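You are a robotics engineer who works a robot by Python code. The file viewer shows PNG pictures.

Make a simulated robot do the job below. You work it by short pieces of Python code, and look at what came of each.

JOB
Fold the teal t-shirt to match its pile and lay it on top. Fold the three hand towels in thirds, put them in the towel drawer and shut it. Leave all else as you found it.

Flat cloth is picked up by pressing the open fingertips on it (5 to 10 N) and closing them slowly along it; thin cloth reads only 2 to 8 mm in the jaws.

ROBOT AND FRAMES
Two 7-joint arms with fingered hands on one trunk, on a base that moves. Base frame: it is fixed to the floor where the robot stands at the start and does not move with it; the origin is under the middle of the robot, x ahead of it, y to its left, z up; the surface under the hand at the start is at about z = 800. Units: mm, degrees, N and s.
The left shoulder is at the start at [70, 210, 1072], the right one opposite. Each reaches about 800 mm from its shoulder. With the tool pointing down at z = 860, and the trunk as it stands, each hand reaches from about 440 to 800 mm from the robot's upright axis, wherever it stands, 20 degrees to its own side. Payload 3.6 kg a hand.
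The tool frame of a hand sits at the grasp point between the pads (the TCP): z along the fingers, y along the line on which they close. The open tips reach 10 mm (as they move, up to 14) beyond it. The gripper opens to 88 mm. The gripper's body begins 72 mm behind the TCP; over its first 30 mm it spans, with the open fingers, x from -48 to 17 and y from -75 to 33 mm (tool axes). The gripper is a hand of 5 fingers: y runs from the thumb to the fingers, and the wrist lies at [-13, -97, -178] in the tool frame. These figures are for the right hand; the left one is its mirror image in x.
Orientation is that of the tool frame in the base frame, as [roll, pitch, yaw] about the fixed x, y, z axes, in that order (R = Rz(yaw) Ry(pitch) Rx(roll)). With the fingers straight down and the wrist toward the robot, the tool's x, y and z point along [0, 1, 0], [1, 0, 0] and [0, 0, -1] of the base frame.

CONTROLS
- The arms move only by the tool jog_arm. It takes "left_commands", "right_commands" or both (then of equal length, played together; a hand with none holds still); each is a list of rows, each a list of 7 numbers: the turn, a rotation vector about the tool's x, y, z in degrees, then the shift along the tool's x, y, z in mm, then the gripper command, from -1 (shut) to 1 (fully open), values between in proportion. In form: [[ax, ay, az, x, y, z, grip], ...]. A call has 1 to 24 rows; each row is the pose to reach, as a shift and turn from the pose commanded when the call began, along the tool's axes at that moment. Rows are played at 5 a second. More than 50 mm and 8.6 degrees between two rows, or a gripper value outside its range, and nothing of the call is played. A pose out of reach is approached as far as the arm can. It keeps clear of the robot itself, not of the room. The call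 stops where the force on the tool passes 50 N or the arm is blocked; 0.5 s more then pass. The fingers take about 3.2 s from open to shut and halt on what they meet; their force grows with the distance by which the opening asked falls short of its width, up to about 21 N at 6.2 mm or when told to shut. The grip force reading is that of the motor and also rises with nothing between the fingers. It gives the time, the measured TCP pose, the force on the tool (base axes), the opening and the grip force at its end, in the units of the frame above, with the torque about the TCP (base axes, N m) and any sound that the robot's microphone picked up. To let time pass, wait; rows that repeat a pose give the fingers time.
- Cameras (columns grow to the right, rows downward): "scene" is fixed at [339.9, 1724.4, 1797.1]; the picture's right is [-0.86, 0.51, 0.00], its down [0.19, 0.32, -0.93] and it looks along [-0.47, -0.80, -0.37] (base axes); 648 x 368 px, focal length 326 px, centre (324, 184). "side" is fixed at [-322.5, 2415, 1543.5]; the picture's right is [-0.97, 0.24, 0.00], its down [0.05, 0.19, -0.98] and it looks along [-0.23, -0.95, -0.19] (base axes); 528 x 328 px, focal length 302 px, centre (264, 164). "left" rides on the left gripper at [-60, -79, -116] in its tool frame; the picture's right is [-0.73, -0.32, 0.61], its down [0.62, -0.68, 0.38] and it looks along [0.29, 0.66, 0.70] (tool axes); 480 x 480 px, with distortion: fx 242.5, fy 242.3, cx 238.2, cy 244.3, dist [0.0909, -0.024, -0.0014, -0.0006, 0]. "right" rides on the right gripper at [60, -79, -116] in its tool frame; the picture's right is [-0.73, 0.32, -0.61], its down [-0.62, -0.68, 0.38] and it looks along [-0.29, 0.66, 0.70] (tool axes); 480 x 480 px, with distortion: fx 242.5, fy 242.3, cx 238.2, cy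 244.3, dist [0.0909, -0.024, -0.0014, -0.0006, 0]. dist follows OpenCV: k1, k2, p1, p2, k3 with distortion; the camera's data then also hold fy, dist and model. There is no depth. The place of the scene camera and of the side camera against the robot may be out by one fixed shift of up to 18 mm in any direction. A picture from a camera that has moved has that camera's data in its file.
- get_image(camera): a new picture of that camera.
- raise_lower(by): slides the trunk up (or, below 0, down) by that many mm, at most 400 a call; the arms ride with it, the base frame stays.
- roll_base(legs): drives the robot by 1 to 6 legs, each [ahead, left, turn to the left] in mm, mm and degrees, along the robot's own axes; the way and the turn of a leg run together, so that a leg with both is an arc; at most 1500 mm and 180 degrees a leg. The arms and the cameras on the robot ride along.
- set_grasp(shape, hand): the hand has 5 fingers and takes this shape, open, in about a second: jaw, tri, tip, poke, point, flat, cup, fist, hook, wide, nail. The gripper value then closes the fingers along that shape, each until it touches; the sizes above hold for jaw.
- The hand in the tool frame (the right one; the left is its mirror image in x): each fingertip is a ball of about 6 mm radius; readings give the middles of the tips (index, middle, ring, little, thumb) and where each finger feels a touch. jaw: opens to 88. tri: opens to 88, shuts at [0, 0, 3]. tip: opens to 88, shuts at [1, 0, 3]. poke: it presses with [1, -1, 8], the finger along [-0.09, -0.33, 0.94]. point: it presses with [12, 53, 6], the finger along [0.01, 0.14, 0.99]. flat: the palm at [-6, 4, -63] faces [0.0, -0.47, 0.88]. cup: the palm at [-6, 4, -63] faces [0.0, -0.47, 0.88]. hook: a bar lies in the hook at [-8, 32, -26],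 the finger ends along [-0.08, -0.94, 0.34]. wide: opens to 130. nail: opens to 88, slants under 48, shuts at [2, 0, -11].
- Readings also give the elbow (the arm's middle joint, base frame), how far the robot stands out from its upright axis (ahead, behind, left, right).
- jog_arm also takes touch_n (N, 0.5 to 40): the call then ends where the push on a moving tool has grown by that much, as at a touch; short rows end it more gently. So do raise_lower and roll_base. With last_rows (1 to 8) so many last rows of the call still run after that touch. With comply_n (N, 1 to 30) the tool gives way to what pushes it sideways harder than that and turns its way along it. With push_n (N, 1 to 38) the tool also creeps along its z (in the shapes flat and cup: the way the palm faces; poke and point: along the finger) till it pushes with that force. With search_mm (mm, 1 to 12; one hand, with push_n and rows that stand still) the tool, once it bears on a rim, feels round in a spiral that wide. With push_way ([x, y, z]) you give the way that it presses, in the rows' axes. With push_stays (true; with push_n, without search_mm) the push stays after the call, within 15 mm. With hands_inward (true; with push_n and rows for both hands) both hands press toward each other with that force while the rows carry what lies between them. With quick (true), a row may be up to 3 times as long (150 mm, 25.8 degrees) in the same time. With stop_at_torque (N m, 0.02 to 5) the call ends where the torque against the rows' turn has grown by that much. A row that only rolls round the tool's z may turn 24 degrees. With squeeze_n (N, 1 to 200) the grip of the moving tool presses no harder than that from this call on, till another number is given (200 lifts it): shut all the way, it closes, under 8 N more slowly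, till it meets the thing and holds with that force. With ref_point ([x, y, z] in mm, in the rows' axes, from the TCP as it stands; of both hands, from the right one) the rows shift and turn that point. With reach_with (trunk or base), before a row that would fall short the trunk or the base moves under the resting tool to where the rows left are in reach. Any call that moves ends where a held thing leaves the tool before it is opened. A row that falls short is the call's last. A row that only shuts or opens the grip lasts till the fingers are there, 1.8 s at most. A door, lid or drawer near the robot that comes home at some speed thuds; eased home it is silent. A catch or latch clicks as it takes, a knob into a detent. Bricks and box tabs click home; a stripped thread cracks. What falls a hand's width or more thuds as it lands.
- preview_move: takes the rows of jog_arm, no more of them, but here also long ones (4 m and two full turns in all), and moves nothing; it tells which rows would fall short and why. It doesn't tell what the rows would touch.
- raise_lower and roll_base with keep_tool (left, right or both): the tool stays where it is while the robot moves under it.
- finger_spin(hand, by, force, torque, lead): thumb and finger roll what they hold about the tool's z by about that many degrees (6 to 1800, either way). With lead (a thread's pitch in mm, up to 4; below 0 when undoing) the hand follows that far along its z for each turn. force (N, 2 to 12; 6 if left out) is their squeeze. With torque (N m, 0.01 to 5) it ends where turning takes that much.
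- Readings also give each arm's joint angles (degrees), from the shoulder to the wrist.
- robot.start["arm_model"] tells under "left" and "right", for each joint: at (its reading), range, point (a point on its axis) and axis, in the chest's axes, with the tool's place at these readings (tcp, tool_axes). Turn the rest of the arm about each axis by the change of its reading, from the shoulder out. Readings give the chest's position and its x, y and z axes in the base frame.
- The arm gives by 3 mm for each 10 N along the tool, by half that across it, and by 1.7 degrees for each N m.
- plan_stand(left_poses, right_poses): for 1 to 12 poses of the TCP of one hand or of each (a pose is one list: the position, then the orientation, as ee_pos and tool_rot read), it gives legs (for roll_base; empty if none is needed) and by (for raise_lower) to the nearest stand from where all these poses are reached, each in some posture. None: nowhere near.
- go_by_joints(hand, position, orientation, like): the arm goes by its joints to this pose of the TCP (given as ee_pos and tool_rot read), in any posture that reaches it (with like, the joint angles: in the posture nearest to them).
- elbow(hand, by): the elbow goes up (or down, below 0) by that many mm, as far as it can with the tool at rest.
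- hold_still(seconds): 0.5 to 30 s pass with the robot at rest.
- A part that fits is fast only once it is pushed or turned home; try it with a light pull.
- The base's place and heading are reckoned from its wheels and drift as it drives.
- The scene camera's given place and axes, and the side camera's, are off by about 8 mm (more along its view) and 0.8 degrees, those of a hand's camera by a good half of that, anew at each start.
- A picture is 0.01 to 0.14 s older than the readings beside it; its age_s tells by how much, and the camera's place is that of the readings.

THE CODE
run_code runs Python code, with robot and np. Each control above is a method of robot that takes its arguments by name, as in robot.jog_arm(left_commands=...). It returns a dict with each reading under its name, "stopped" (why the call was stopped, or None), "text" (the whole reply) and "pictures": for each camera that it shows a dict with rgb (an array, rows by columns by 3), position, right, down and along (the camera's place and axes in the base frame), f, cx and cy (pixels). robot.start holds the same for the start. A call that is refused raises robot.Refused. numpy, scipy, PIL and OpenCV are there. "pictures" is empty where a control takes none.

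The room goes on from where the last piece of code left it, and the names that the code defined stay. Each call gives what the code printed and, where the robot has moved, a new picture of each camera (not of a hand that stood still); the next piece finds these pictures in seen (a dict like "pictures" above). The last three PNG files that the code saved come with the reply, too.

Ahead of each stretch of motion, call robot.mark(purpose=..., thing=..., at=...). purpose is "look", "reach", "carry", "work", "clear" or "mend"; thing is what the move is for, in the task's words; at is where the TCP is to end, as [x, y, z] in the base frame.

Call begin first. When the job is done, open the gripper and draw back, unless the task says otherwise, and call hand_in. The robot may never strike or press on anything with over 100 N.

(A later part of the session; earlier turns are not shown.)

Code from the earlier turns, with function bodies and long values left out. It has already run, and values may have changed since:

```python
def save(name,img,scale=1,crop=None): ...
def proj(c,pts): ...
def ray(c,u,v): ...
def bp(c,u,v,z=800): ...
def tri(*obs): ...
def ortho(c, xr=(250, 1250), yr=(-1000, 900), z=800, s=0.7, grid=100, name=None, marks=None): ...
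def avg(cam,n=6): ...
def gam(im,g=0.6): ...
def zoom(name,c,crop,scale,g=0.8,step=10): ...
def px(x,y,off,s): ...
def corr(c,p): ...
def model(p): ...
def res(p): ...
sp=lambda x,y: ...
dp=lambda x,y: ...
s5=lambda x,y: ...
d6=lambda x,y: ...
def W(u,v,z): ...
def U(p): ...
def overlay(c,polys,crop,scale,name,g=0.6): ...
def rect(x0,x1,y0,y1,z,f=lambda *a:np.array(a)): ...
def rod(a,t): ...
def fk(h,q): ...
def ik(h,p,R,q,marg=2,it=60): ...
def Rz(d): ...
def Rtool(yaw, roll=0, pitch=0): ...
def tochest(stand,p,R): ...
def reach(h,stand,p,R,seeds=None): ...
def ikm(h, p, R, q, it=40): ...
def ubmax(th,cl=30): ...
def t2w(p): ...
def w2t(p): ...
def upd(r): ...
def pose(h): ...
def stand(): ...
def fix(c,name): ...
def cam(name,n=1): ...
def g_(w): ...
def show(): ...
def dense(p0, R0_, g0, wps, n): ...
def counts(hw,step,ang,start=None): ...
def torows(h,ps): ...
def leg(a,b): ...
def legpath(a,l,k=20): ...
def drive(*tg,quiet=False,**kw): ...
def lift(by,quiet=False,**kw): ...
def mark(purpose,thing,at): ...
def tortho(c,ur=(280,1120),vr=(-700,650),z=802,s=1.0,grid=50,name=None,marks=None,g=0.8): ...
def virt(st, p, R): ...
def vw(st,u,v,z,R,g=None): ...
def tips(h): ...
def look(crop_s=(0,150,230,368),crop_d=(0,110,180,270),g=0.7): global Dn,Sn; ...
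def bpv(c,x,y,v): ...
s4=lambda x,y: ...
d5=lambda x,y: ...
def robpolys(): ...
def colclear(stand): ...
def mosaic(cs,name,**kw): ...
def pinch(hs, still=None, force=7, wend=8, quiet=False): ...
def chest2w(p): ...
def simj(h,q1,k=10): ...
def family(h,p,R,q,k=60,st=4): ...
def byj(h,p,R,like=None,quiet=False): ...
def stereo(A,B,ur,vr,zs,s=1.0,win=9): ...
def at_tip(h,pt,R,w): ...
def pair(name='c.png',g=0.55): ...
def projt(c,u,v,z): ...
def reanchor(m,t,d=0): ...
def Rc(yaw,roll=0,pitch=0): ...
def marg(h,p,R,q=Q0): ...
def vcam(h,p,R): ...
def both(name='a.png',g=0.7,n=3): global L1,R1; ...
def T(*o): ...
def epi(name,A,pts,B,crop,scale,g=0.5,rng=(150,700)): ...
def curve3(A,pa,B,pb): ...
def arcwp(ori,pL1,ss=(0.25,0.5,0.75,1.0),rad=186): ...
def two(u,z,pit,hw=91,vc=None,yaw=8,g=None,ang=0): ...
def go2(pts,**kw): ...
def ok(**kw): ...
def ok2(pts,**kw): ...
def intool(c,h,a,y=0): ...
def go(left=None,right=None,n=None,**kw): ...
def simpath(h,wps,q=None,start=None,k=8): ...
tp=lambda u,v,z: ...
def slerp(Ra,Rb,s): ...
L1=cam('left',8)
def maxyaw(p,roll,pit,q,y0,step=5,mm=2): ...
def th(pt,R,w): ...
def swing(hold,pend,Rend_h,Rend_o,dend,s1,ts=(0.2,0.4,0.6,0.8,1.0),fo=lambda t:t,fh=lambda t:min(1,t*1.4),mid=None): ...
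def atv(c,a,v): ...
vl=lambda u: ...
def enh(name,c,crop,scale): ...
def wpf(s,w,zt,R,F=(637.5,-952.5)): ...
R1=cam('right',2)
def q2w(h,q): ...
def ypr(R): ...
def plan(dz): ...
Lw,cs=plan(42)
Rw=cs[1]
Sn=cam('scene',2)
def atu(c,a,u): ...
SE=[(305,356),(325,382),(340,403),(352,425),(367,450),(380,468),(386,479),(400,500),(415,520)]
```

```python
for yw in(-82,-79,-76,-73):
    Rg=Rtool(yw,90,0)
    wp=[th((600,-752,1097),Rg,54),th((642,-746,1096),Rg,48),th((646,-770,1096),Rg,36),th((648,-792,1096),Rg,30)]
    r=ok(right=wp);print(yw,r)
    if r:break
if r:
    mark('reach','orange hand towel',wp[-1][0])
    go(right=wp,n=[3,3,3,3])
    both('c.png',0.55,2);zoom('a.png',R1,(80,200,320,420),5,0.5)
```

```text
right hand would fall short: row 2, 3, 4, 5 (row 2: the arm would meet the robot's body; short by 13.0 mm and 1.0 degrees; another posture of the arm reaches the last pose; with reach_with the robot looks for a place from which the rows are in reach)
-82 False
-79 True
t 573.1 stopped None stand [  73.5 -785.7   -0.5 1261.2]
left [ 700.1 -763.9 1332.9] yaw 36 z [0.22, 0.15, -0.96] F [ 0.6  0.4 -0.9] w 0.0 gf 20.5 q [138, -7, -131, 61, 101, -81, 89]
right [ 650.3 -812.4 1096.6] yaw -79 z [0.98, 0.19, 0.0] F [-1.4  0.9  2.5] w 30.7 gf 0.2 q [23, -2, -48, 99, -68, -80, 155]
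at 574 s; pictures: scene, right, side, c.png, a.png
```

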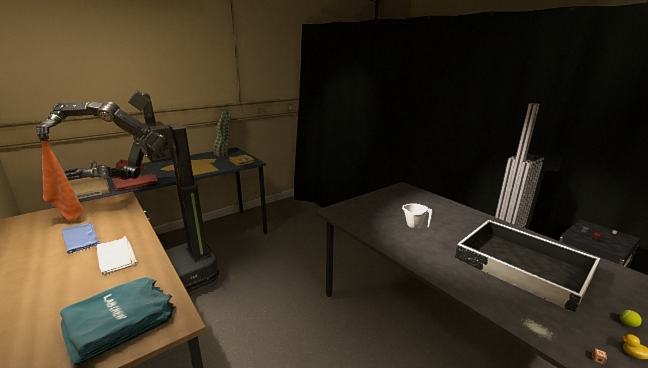

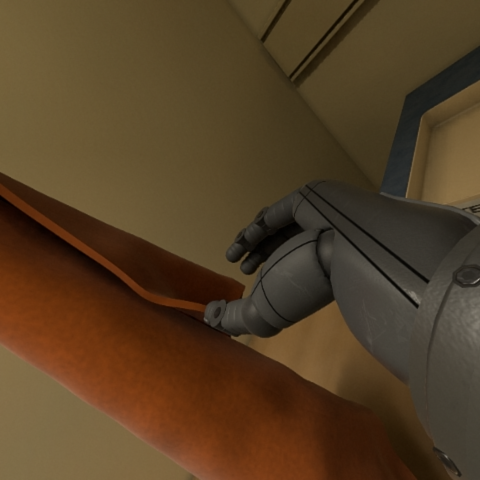

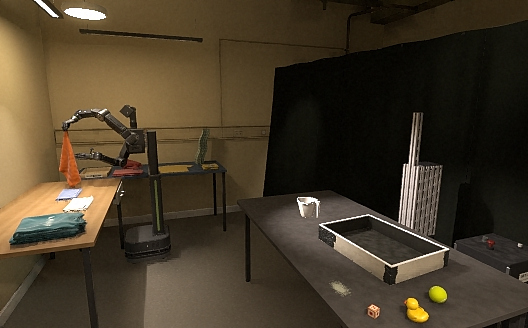

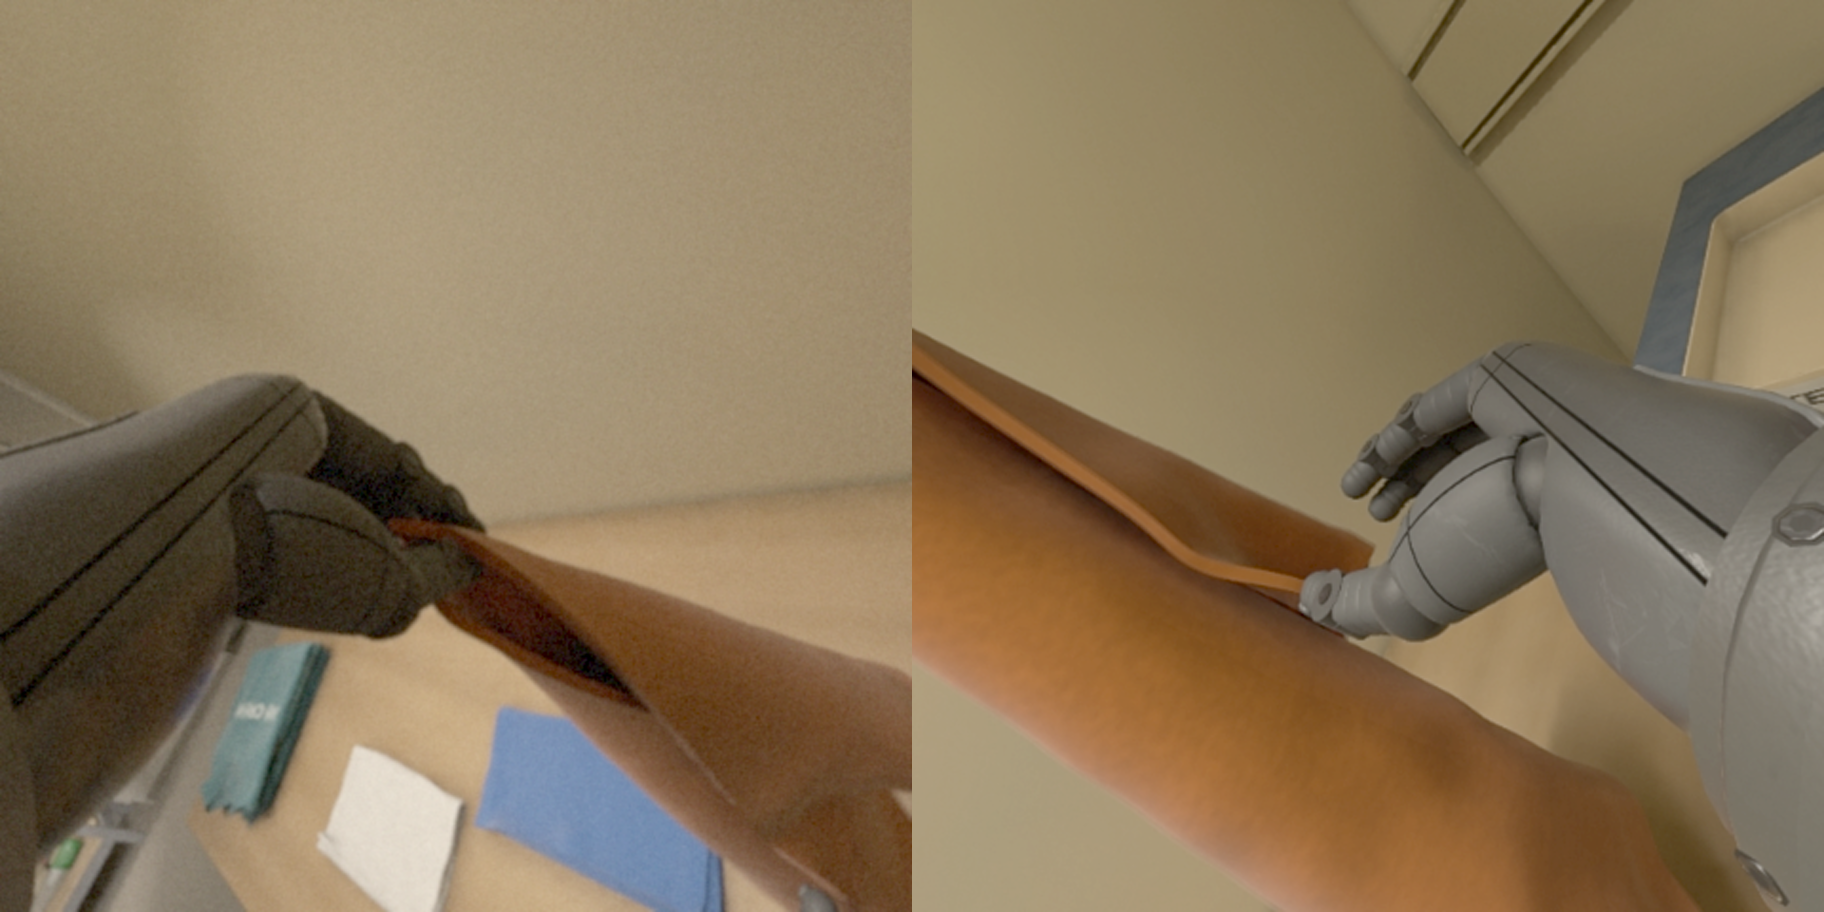

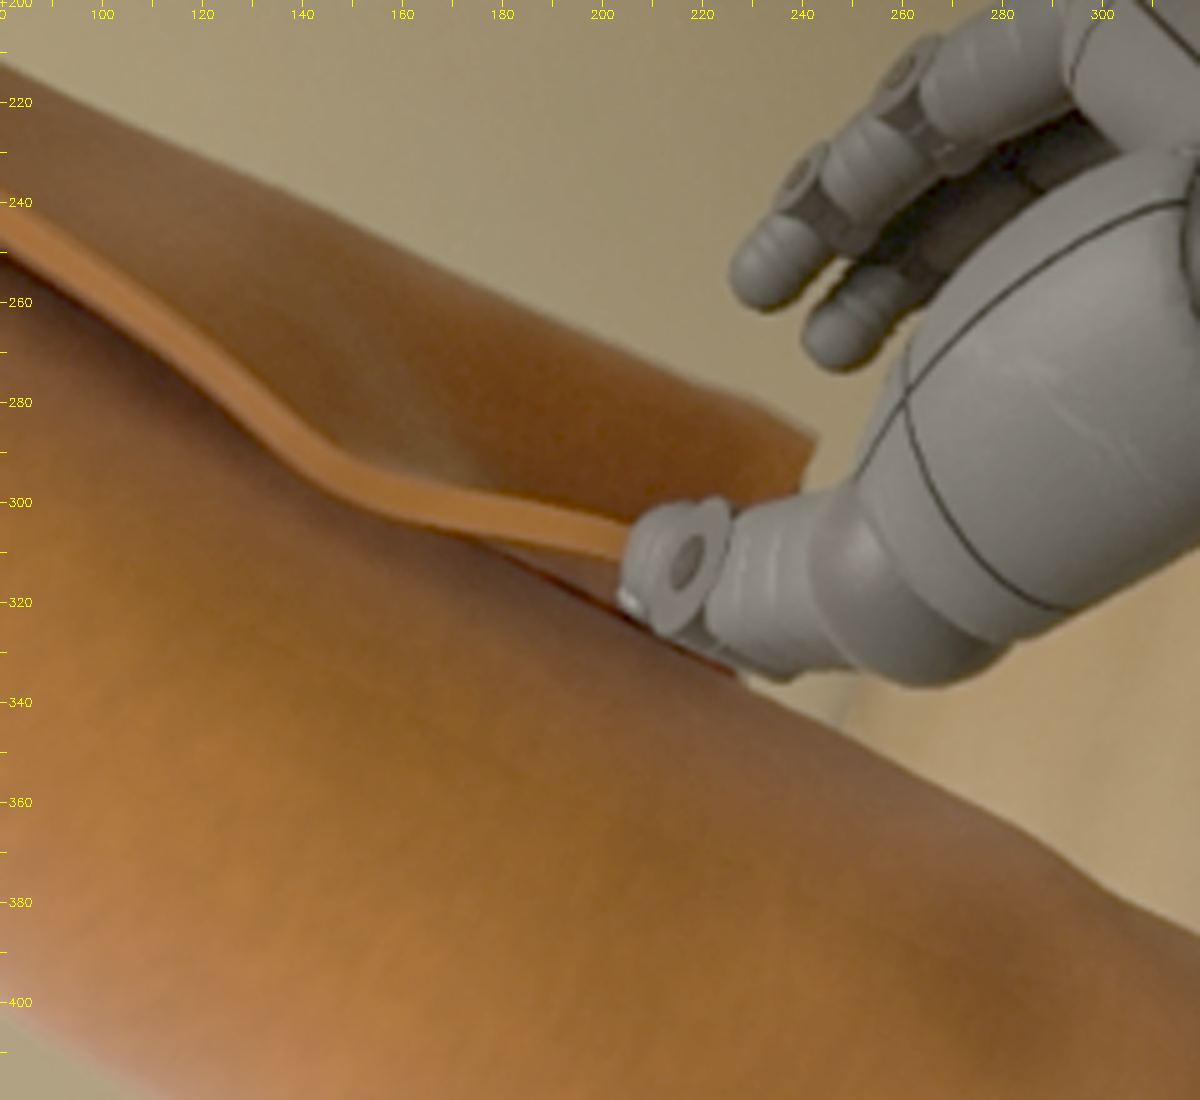

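```python
both('c.png',0.55,4);Sn=cam('scene',3);Dn=cam('side',3)
zoom('a.png',L1,(330,350,480,480),8,0.5);zoom('b.png',Sn,(45,150,95,195),20,0.7);zoom('c.png',Dn,(60,140,100,175),24,0.7)
print([U(t).round().tolist() for t in tips('right')]);print(proj(L1,tips('right')[4]),proj(Sn,tips('right')[4]),proj(Dn,tips('right')[4]))
```

```text
[[658.0, -832.0, 1102.0], [658.0, -833.0, 1088.0], [654.0, -834.0, 1073.0], [644.0, -838.0, 1060.0], [648.0, -790.0, 1097.0]]
[429.9 479. ] [ 68.8 173.5] [ 76.5 154.9]
at 576 s; pictures: a.png, b.png, c.png
```

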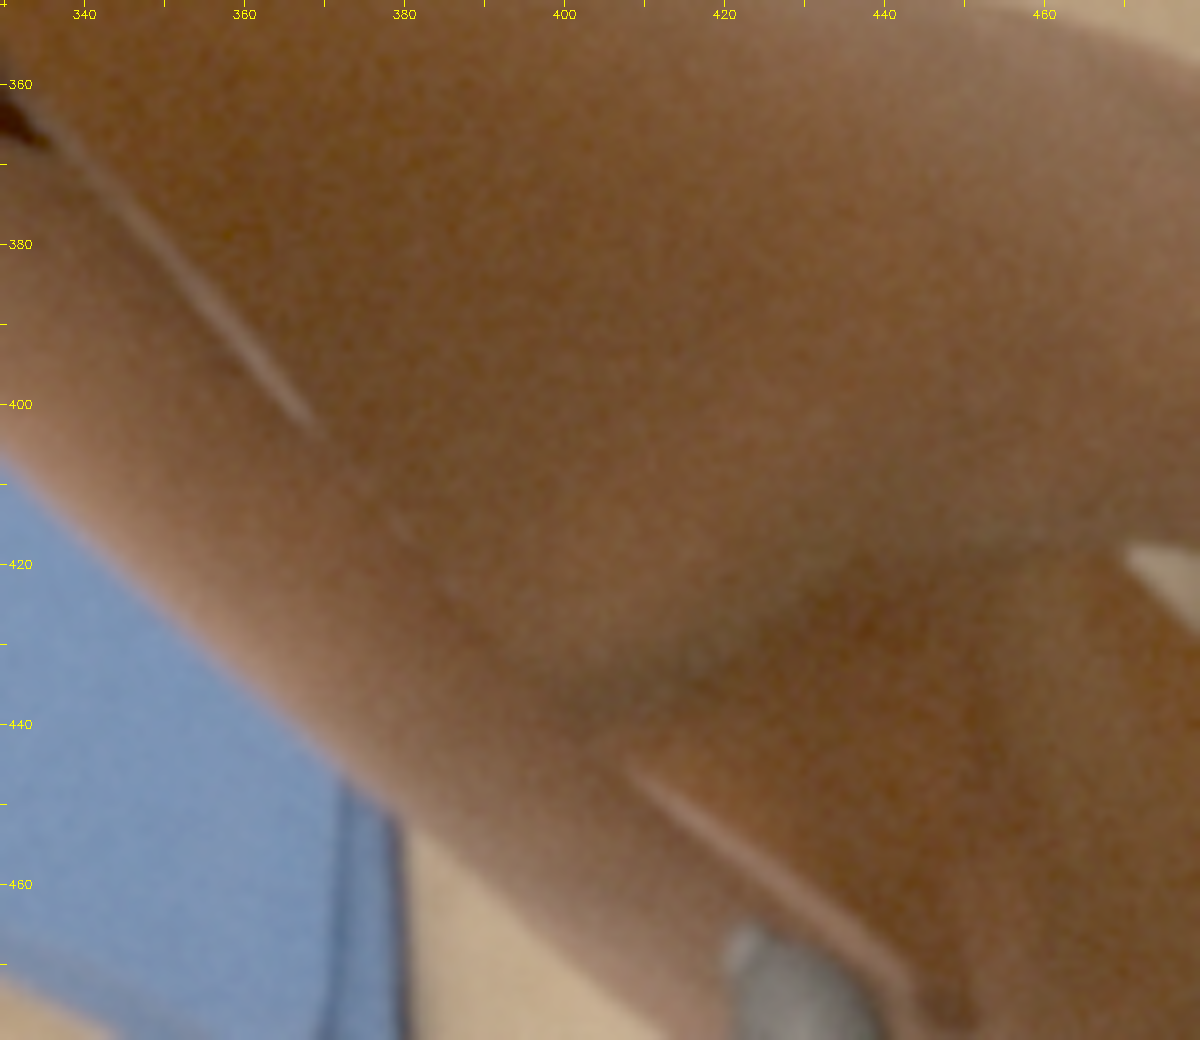

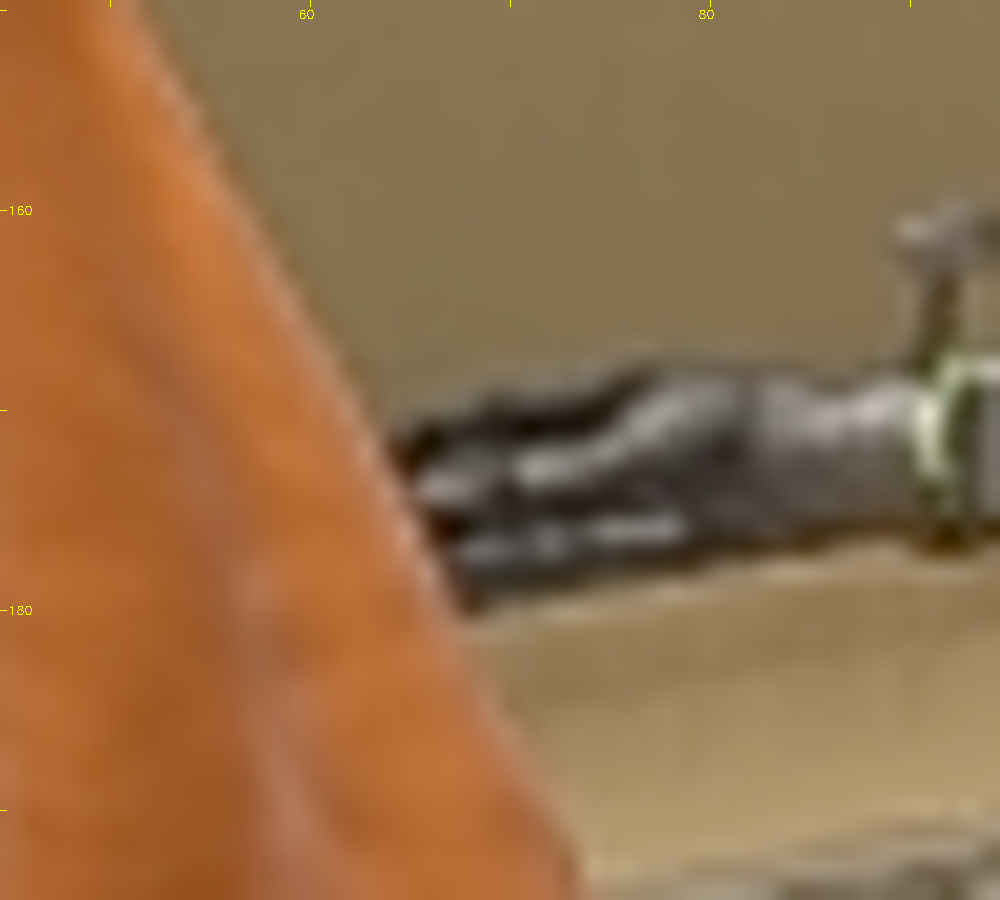

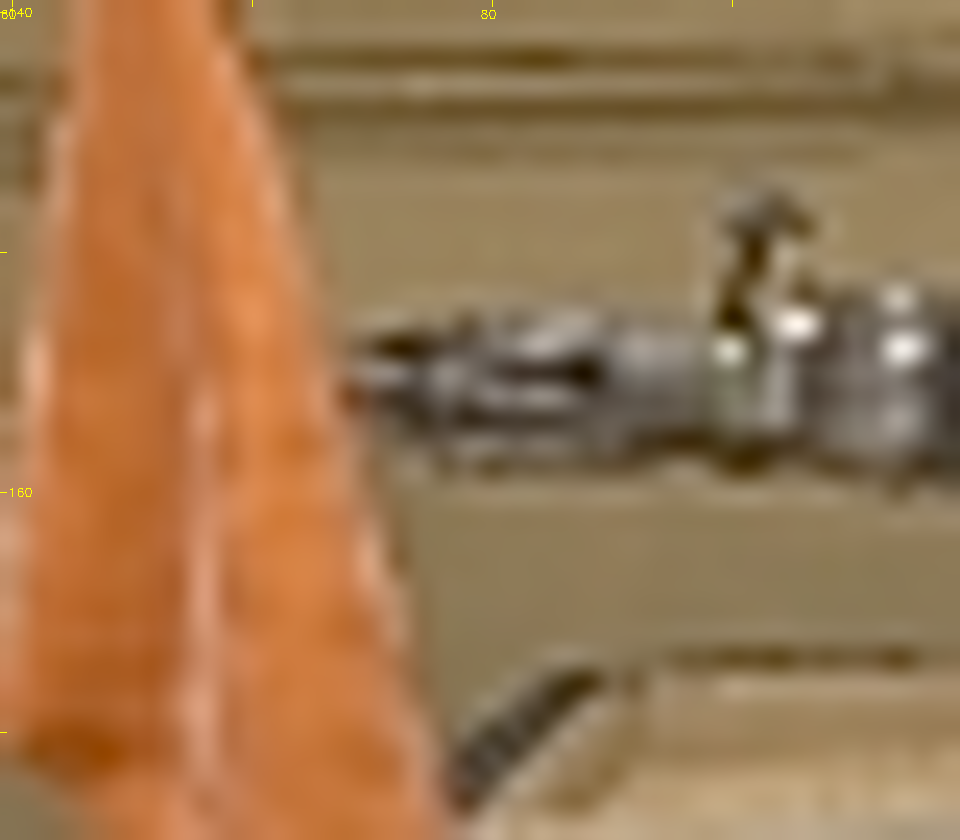

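```python
wp=[th((643,-768,1094),Rg,40),th((642,-741,1092),Rg,46),th((660,-742,1092),Rg,46)]
mark('mend','orange hand towel',wp[-1][0])
if ok(right=wp):
    go(right=wp,n=[3,3,3])
    both('c.png',0.55,2);zoom('a.png',R1,(80,200,320,420),5,0.5);Sn=cam('scene',2);zoom('b.png',Sn,(45,150,95,195),20,0.7)
```

```text
t 578.6 stopped None stand [  73.5 -785.7   -0.5 1260.7]
left [ 700.2 -763.7 1332.9] yaw 36 z [0.22, 0.15, -0.96] F [ 0.6  0.2 -1.1] w 0.0 gf 21.1 q [138, -7, -131, 60, 101, -81, 89]
right [ 663.9 -771.1 1091.6] yaw -79 z [0.98, 0.19, 0.0] F [-2.1  1.   2.6] w 44.9 gf 0.1 q [27, -8, -50, 89, -70, -81, 158]
at 580 s; pictures: scene, right, side, c.png, a.png, b.png
```

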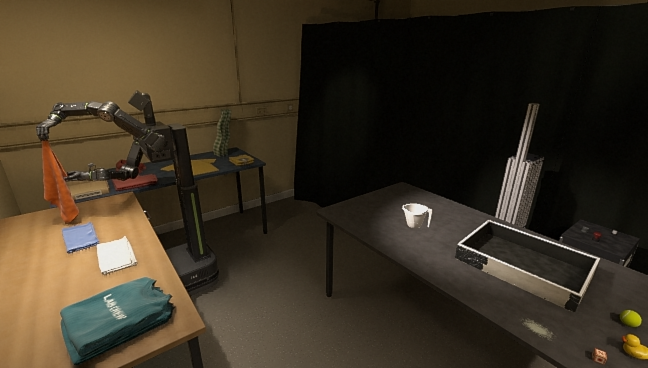

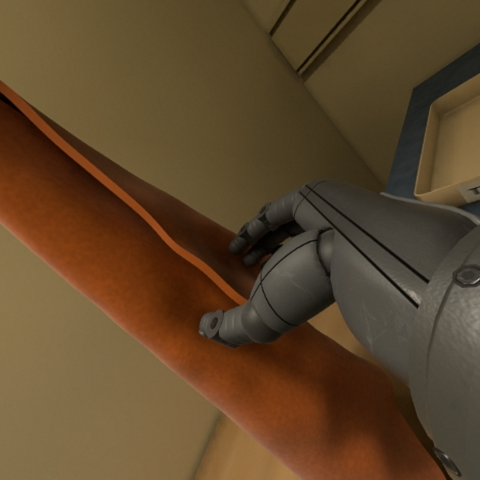

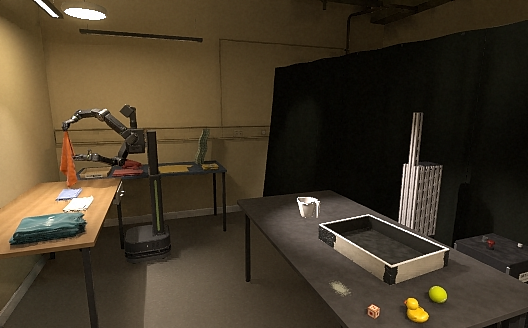

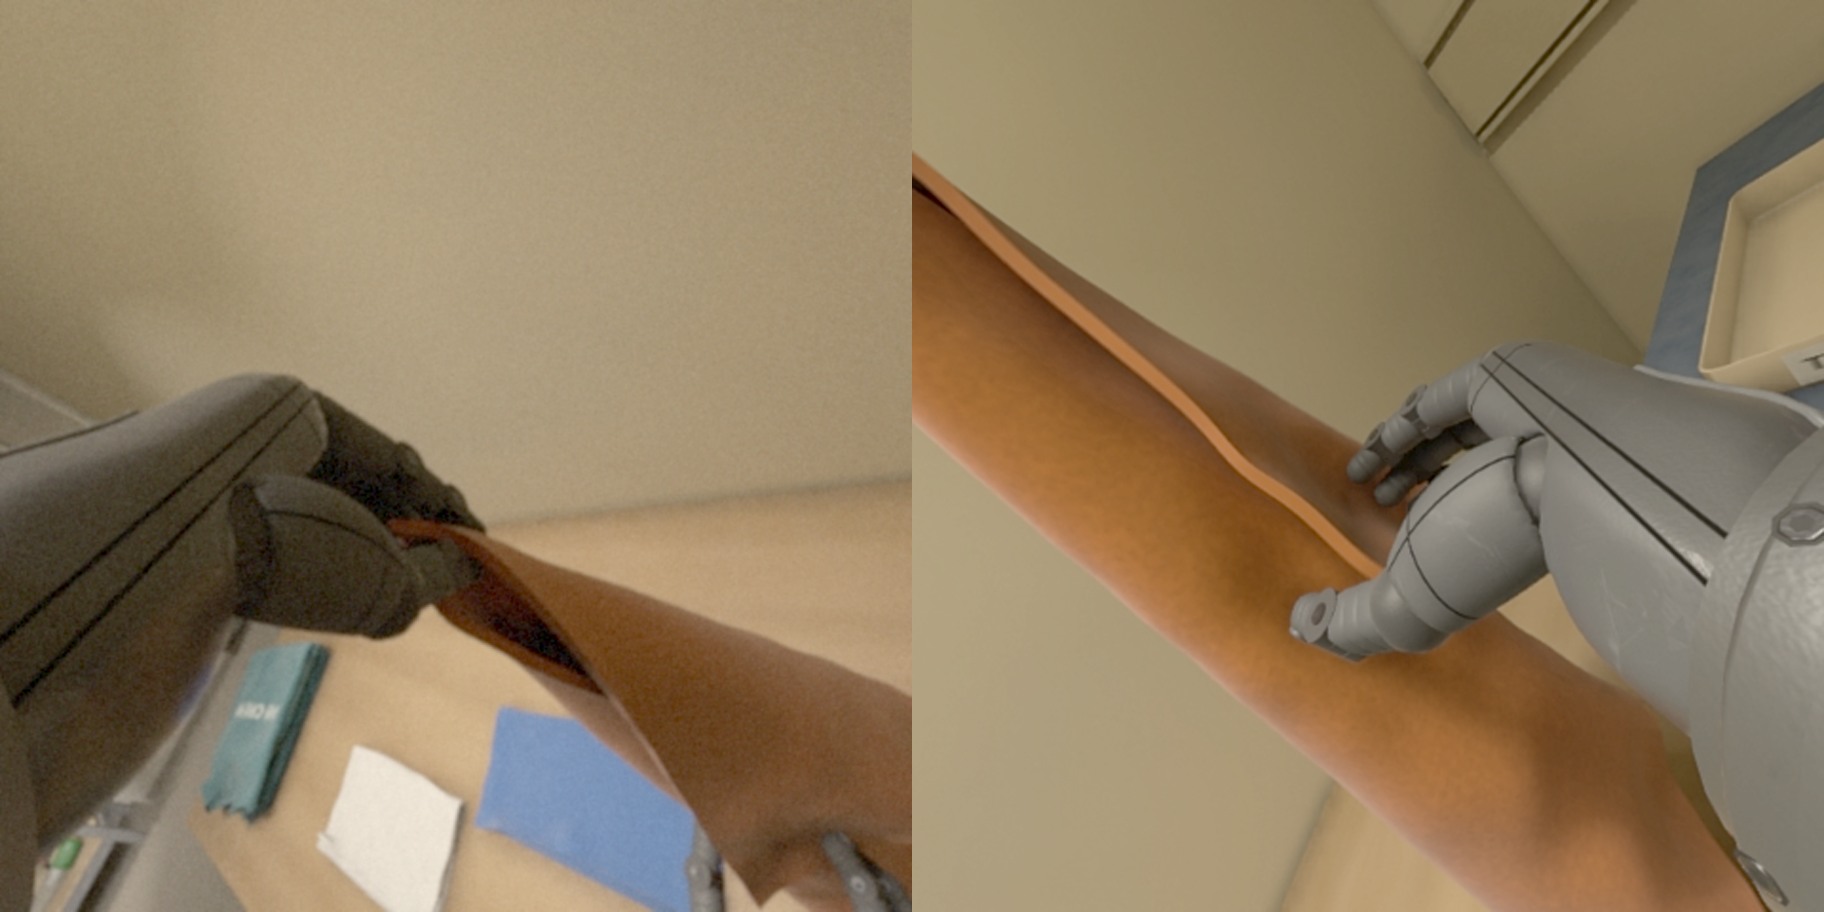

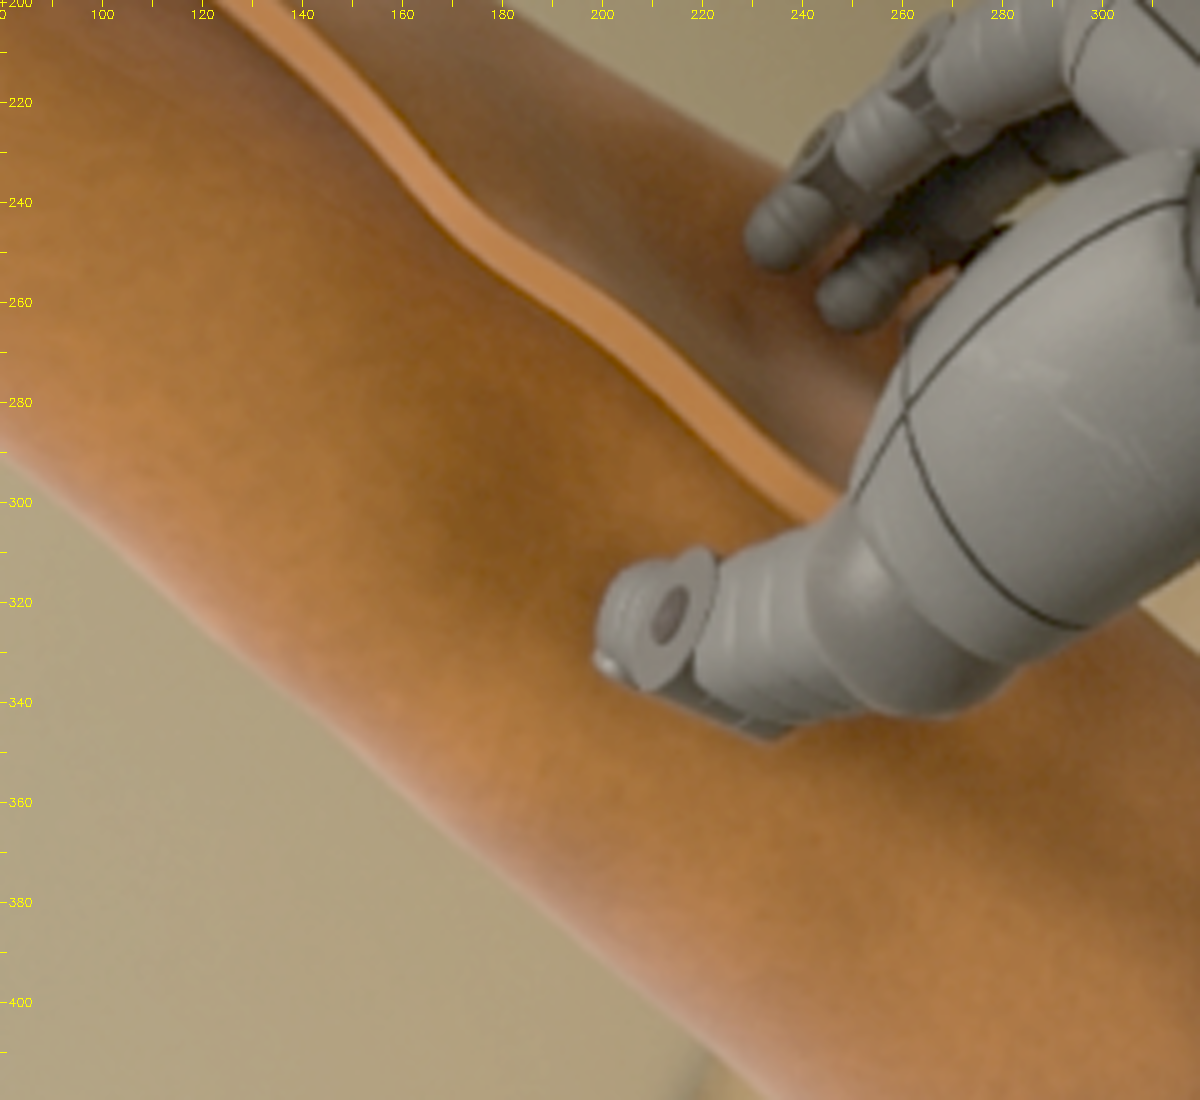

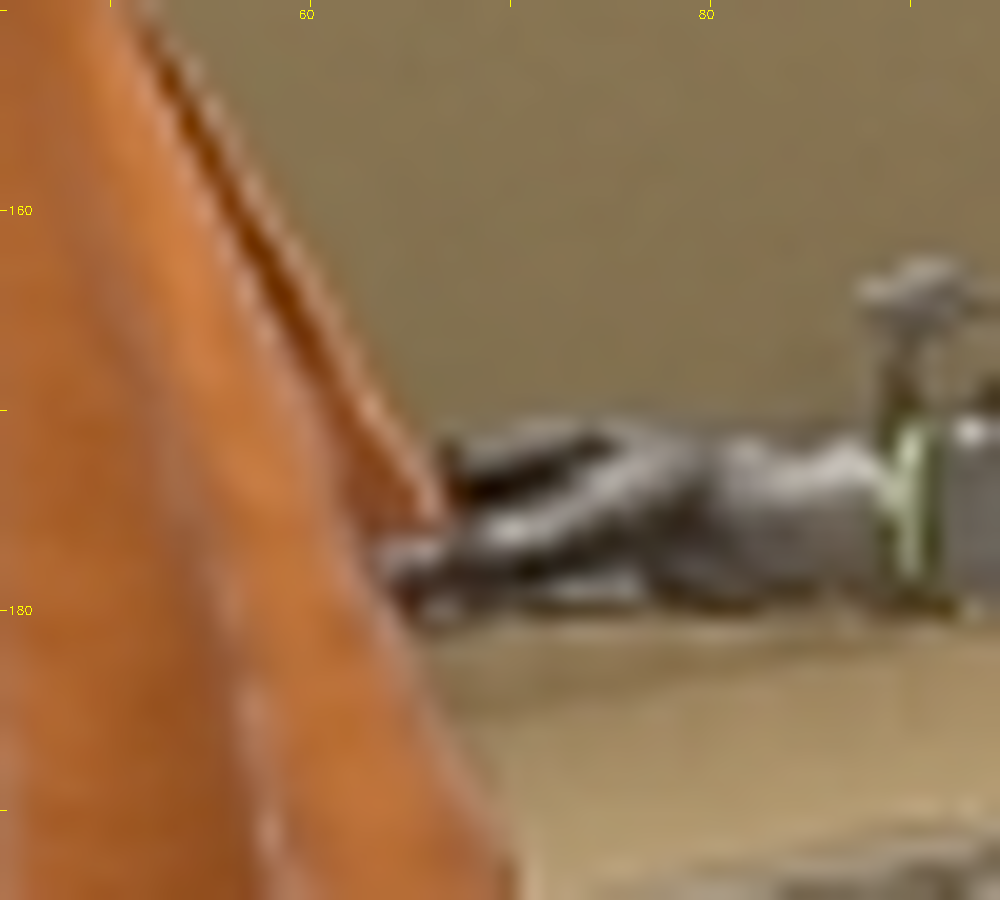

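```python
SE=[(320,365),(345,400),(362,425),(377,446),(390,464),(400,476)]
curve3(R1,[(130,200),(170,242),(200,264),(225,286),(243,302)],L1,SE)
print([U(t).round().tolist() for t in tips('right')])
print('corner',[U(bp(L1,400,476,z)).round().tolist() for z in(1085,1078,1070)],'long',[U(bp(L1,420,462,z)).round().tolist() for z in(1070,)])
```

```text
(130, 200) [370. 437.] [ 660. -770. 1163.] 0.1
(170, 242) [376. 445.] [ 656. -764. 1135.] 0.1
(200, 264) [384. 455.] [ 651. -763. 1117.] 0.0
(225, 286) [388. 462.] [ 648. -760. 1100.] 0.0
(243, 302) [391. 466.] [ 646. -758. 1087.] 0.0
[[673.0, -799.0, 1097.0], [672.0, -798.0, 1082.0], [669.0, -800.0, 1068.0], [660.0, -803.0, 1056.0], [660.0, -742.0, 1091.0]]
corner [[641.0, -764.0, 1085.0], [641.0, -762.0, 1078.0], [640.0, -759.0, 1070.0]] long [[657.0, -777.0, 1070.0]]
at 580 s; pictures: none, as the robot has not moved
```

```python
wp=[th((668,-748,1091),Rg,44),th((668,-768,1091),Rg,30),th((662,-794,1091),Rg,20)]
mark('reach','orange hand towel',wp[-1][0])
go(right=wp,n=[2,3,4])
both('c.png',0.55,2);zoom('a.png',R1,(80,200,320,420),5,0.5);Sn=cam('scene',2);zoom('b.png',Sn,(45,150,95,195),20,0.7)
```

```text
t 582.2 stopped None stand [  73.5 -785.7   -0.5 1260.6]
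left [ 700.1 -764.2 1333. ] yaw 36 z [0.22, 0.15, -0.96] F [ 0.9  0.1 -0.9] w 0.0 gf 20.7 q [138, -7, -131, 60, 101, -81, 89]
right [ 662.7 -810.3 1091.4] yaw -79 z [0.98, 0.19, -0.0] F [-1.1  1.1  2.5] w 20.8 gf 0.0 q [26, -1, -49, 96, -66, -81, 157]
at 585 s; pictures: scene, right, side, c.png, a.png, b.png
```

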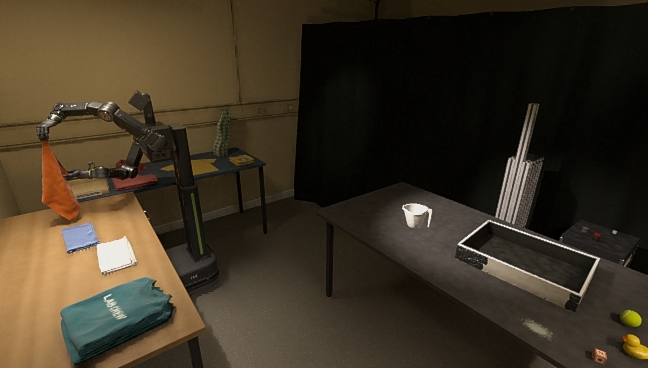

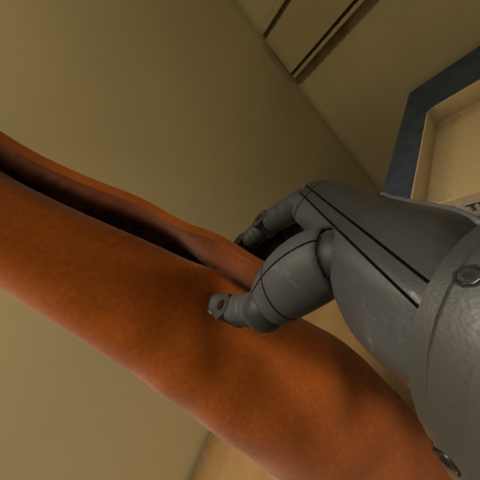

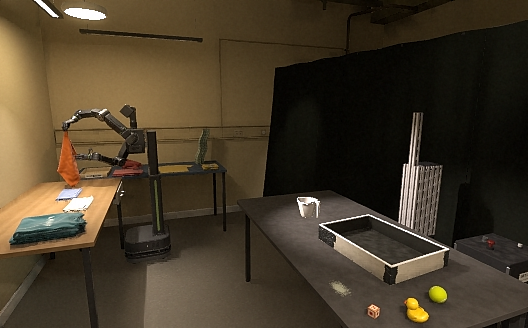

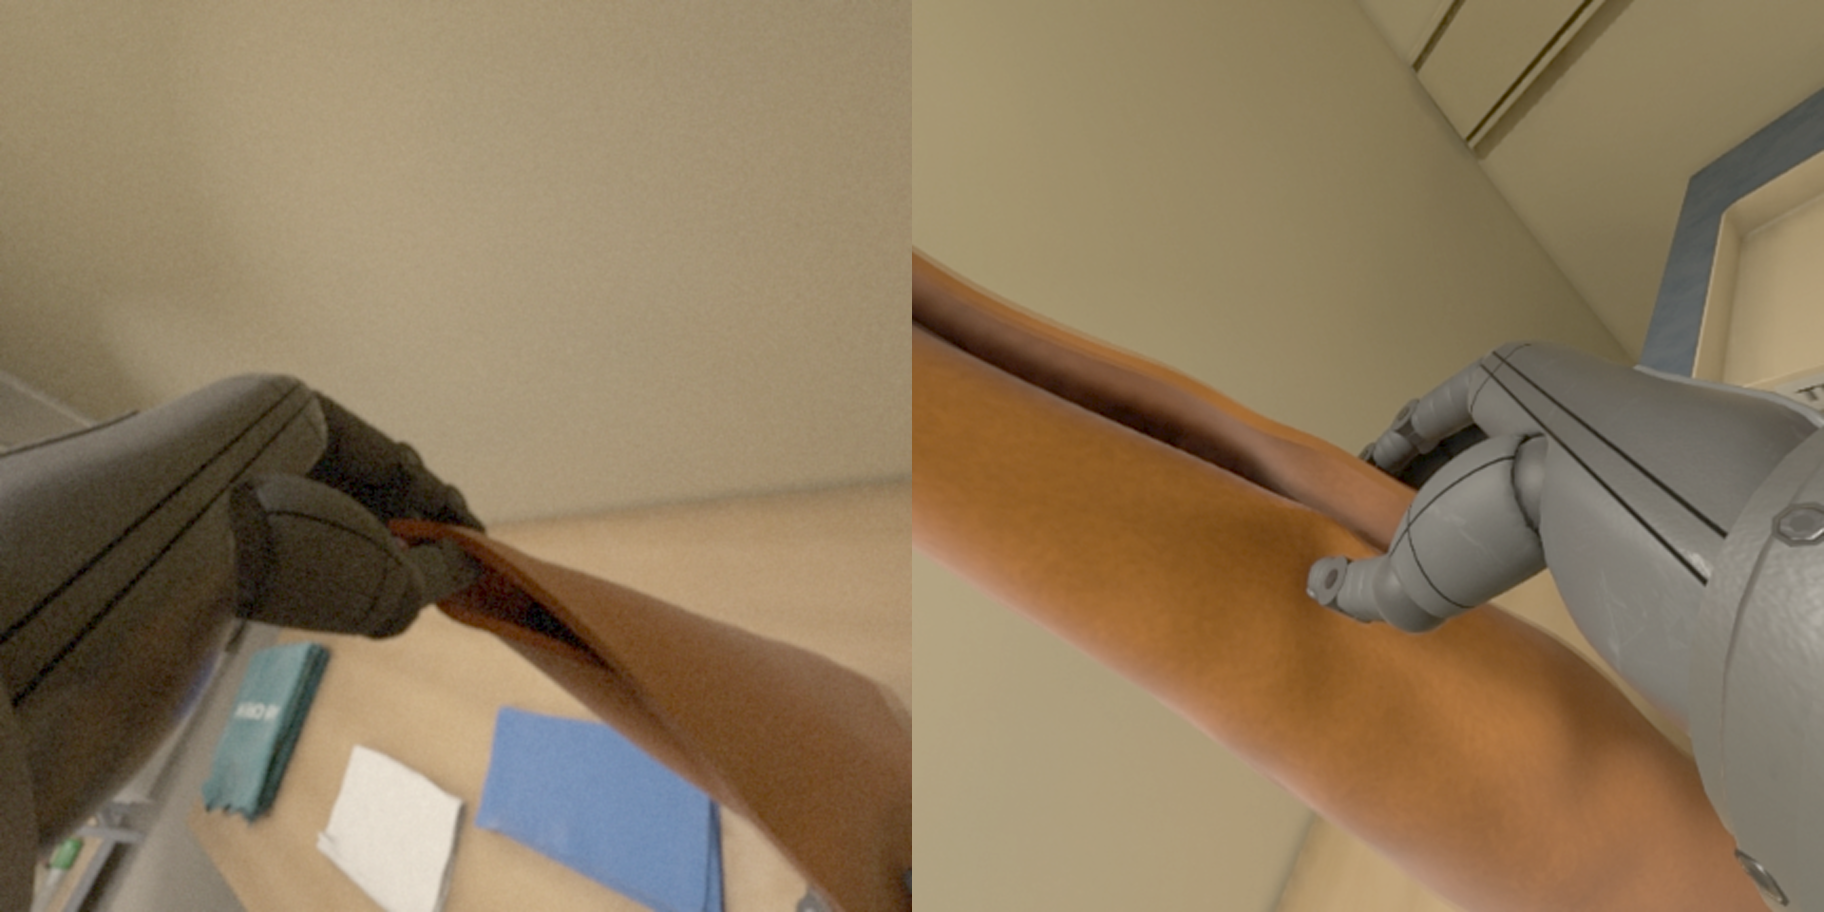

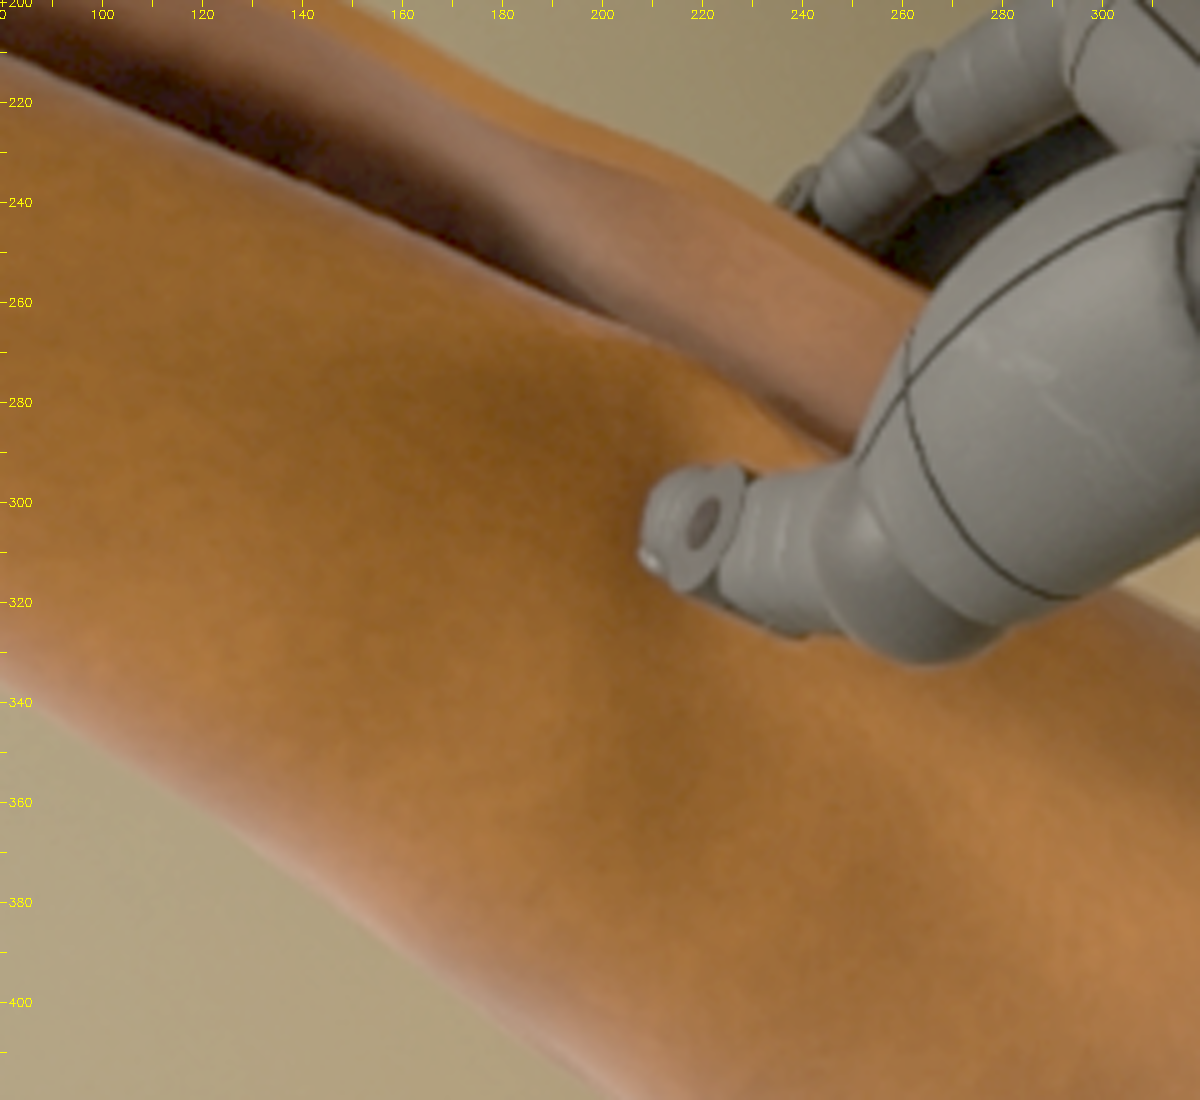

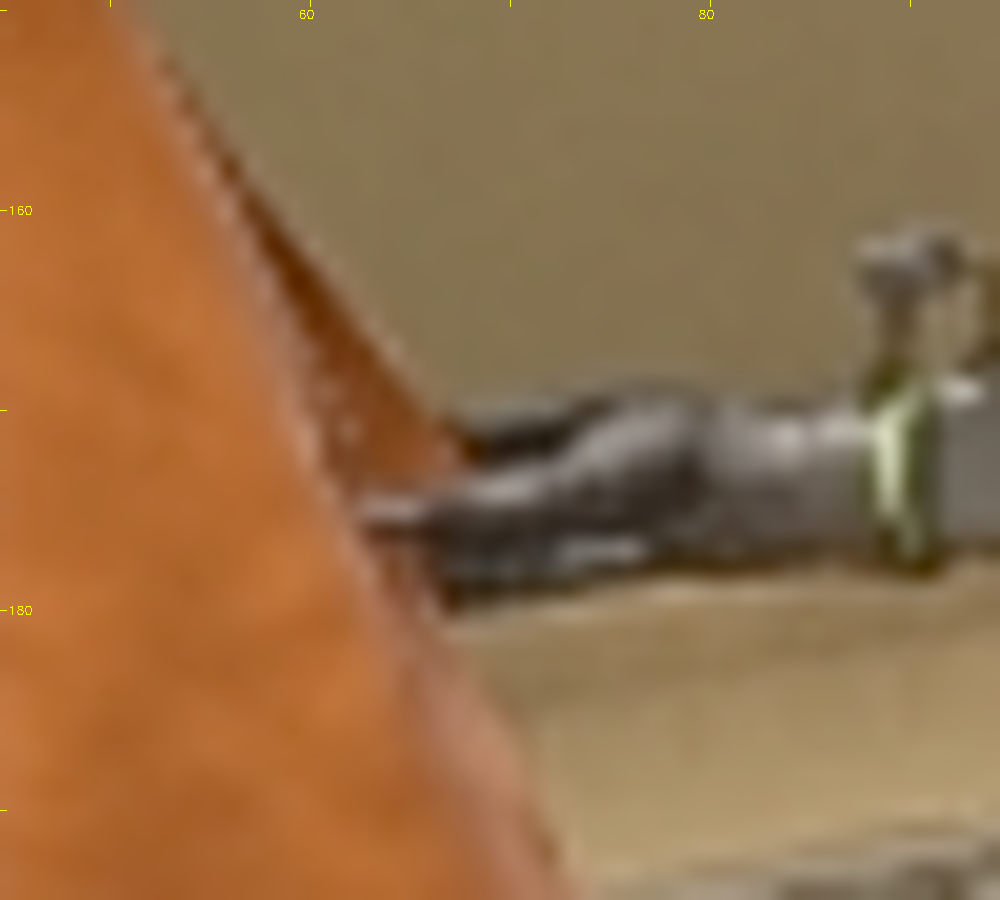

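```python
for a in[(235,241),(250,250),(264,258)]:print([intool(R1,'right',a,y).tolist() for y in(4,10)])
wp=[th((653,-792,1089),Rg,25),th((651,-806,1089),Rg,25)]
mark('reach','orange hand towel',wp[-1][0])
go(right=wp,n=[2,3])
both('c.png',0.55,2);zoom('a.png',R1,(80,200,320,420),5,0.5);Sn=cam('scene',2);zoom('b.png',Sn,(45,150,95,195),20,0.7)
```

```text
[[19.0, 4.0, -26.0], [16.0, 10.0, -20.0]]
[[10.0, 4.0, -28.0], [6.0, 10.0, -22.0]]
[[1.0, 4.0, -31.0], [-3.0, 10.0, -25.0]]
t 586.7 stopped None stand [  73.5 -785.7   -0.5 1261.2]
left [ 700.  -764.  1333.1] yaw 36 z [0.22, 0.15, -0.96] F [ 1.1  0.5 -0.9] w 0.0 gf 20.8 q [138, -7, -131, 60, 101, -81, 89]
right [ 653.1 -824.7 1089.3] yaw -79 z [0.98, 0.19, 0.01] F [-1.4  1.2  2.3] w 25.5 gf 0.1 q [20, -2, -45, 99, -70, -76, 155]
at 589 s; pictures: scene, right, side, c.png, a.png, b.png
```

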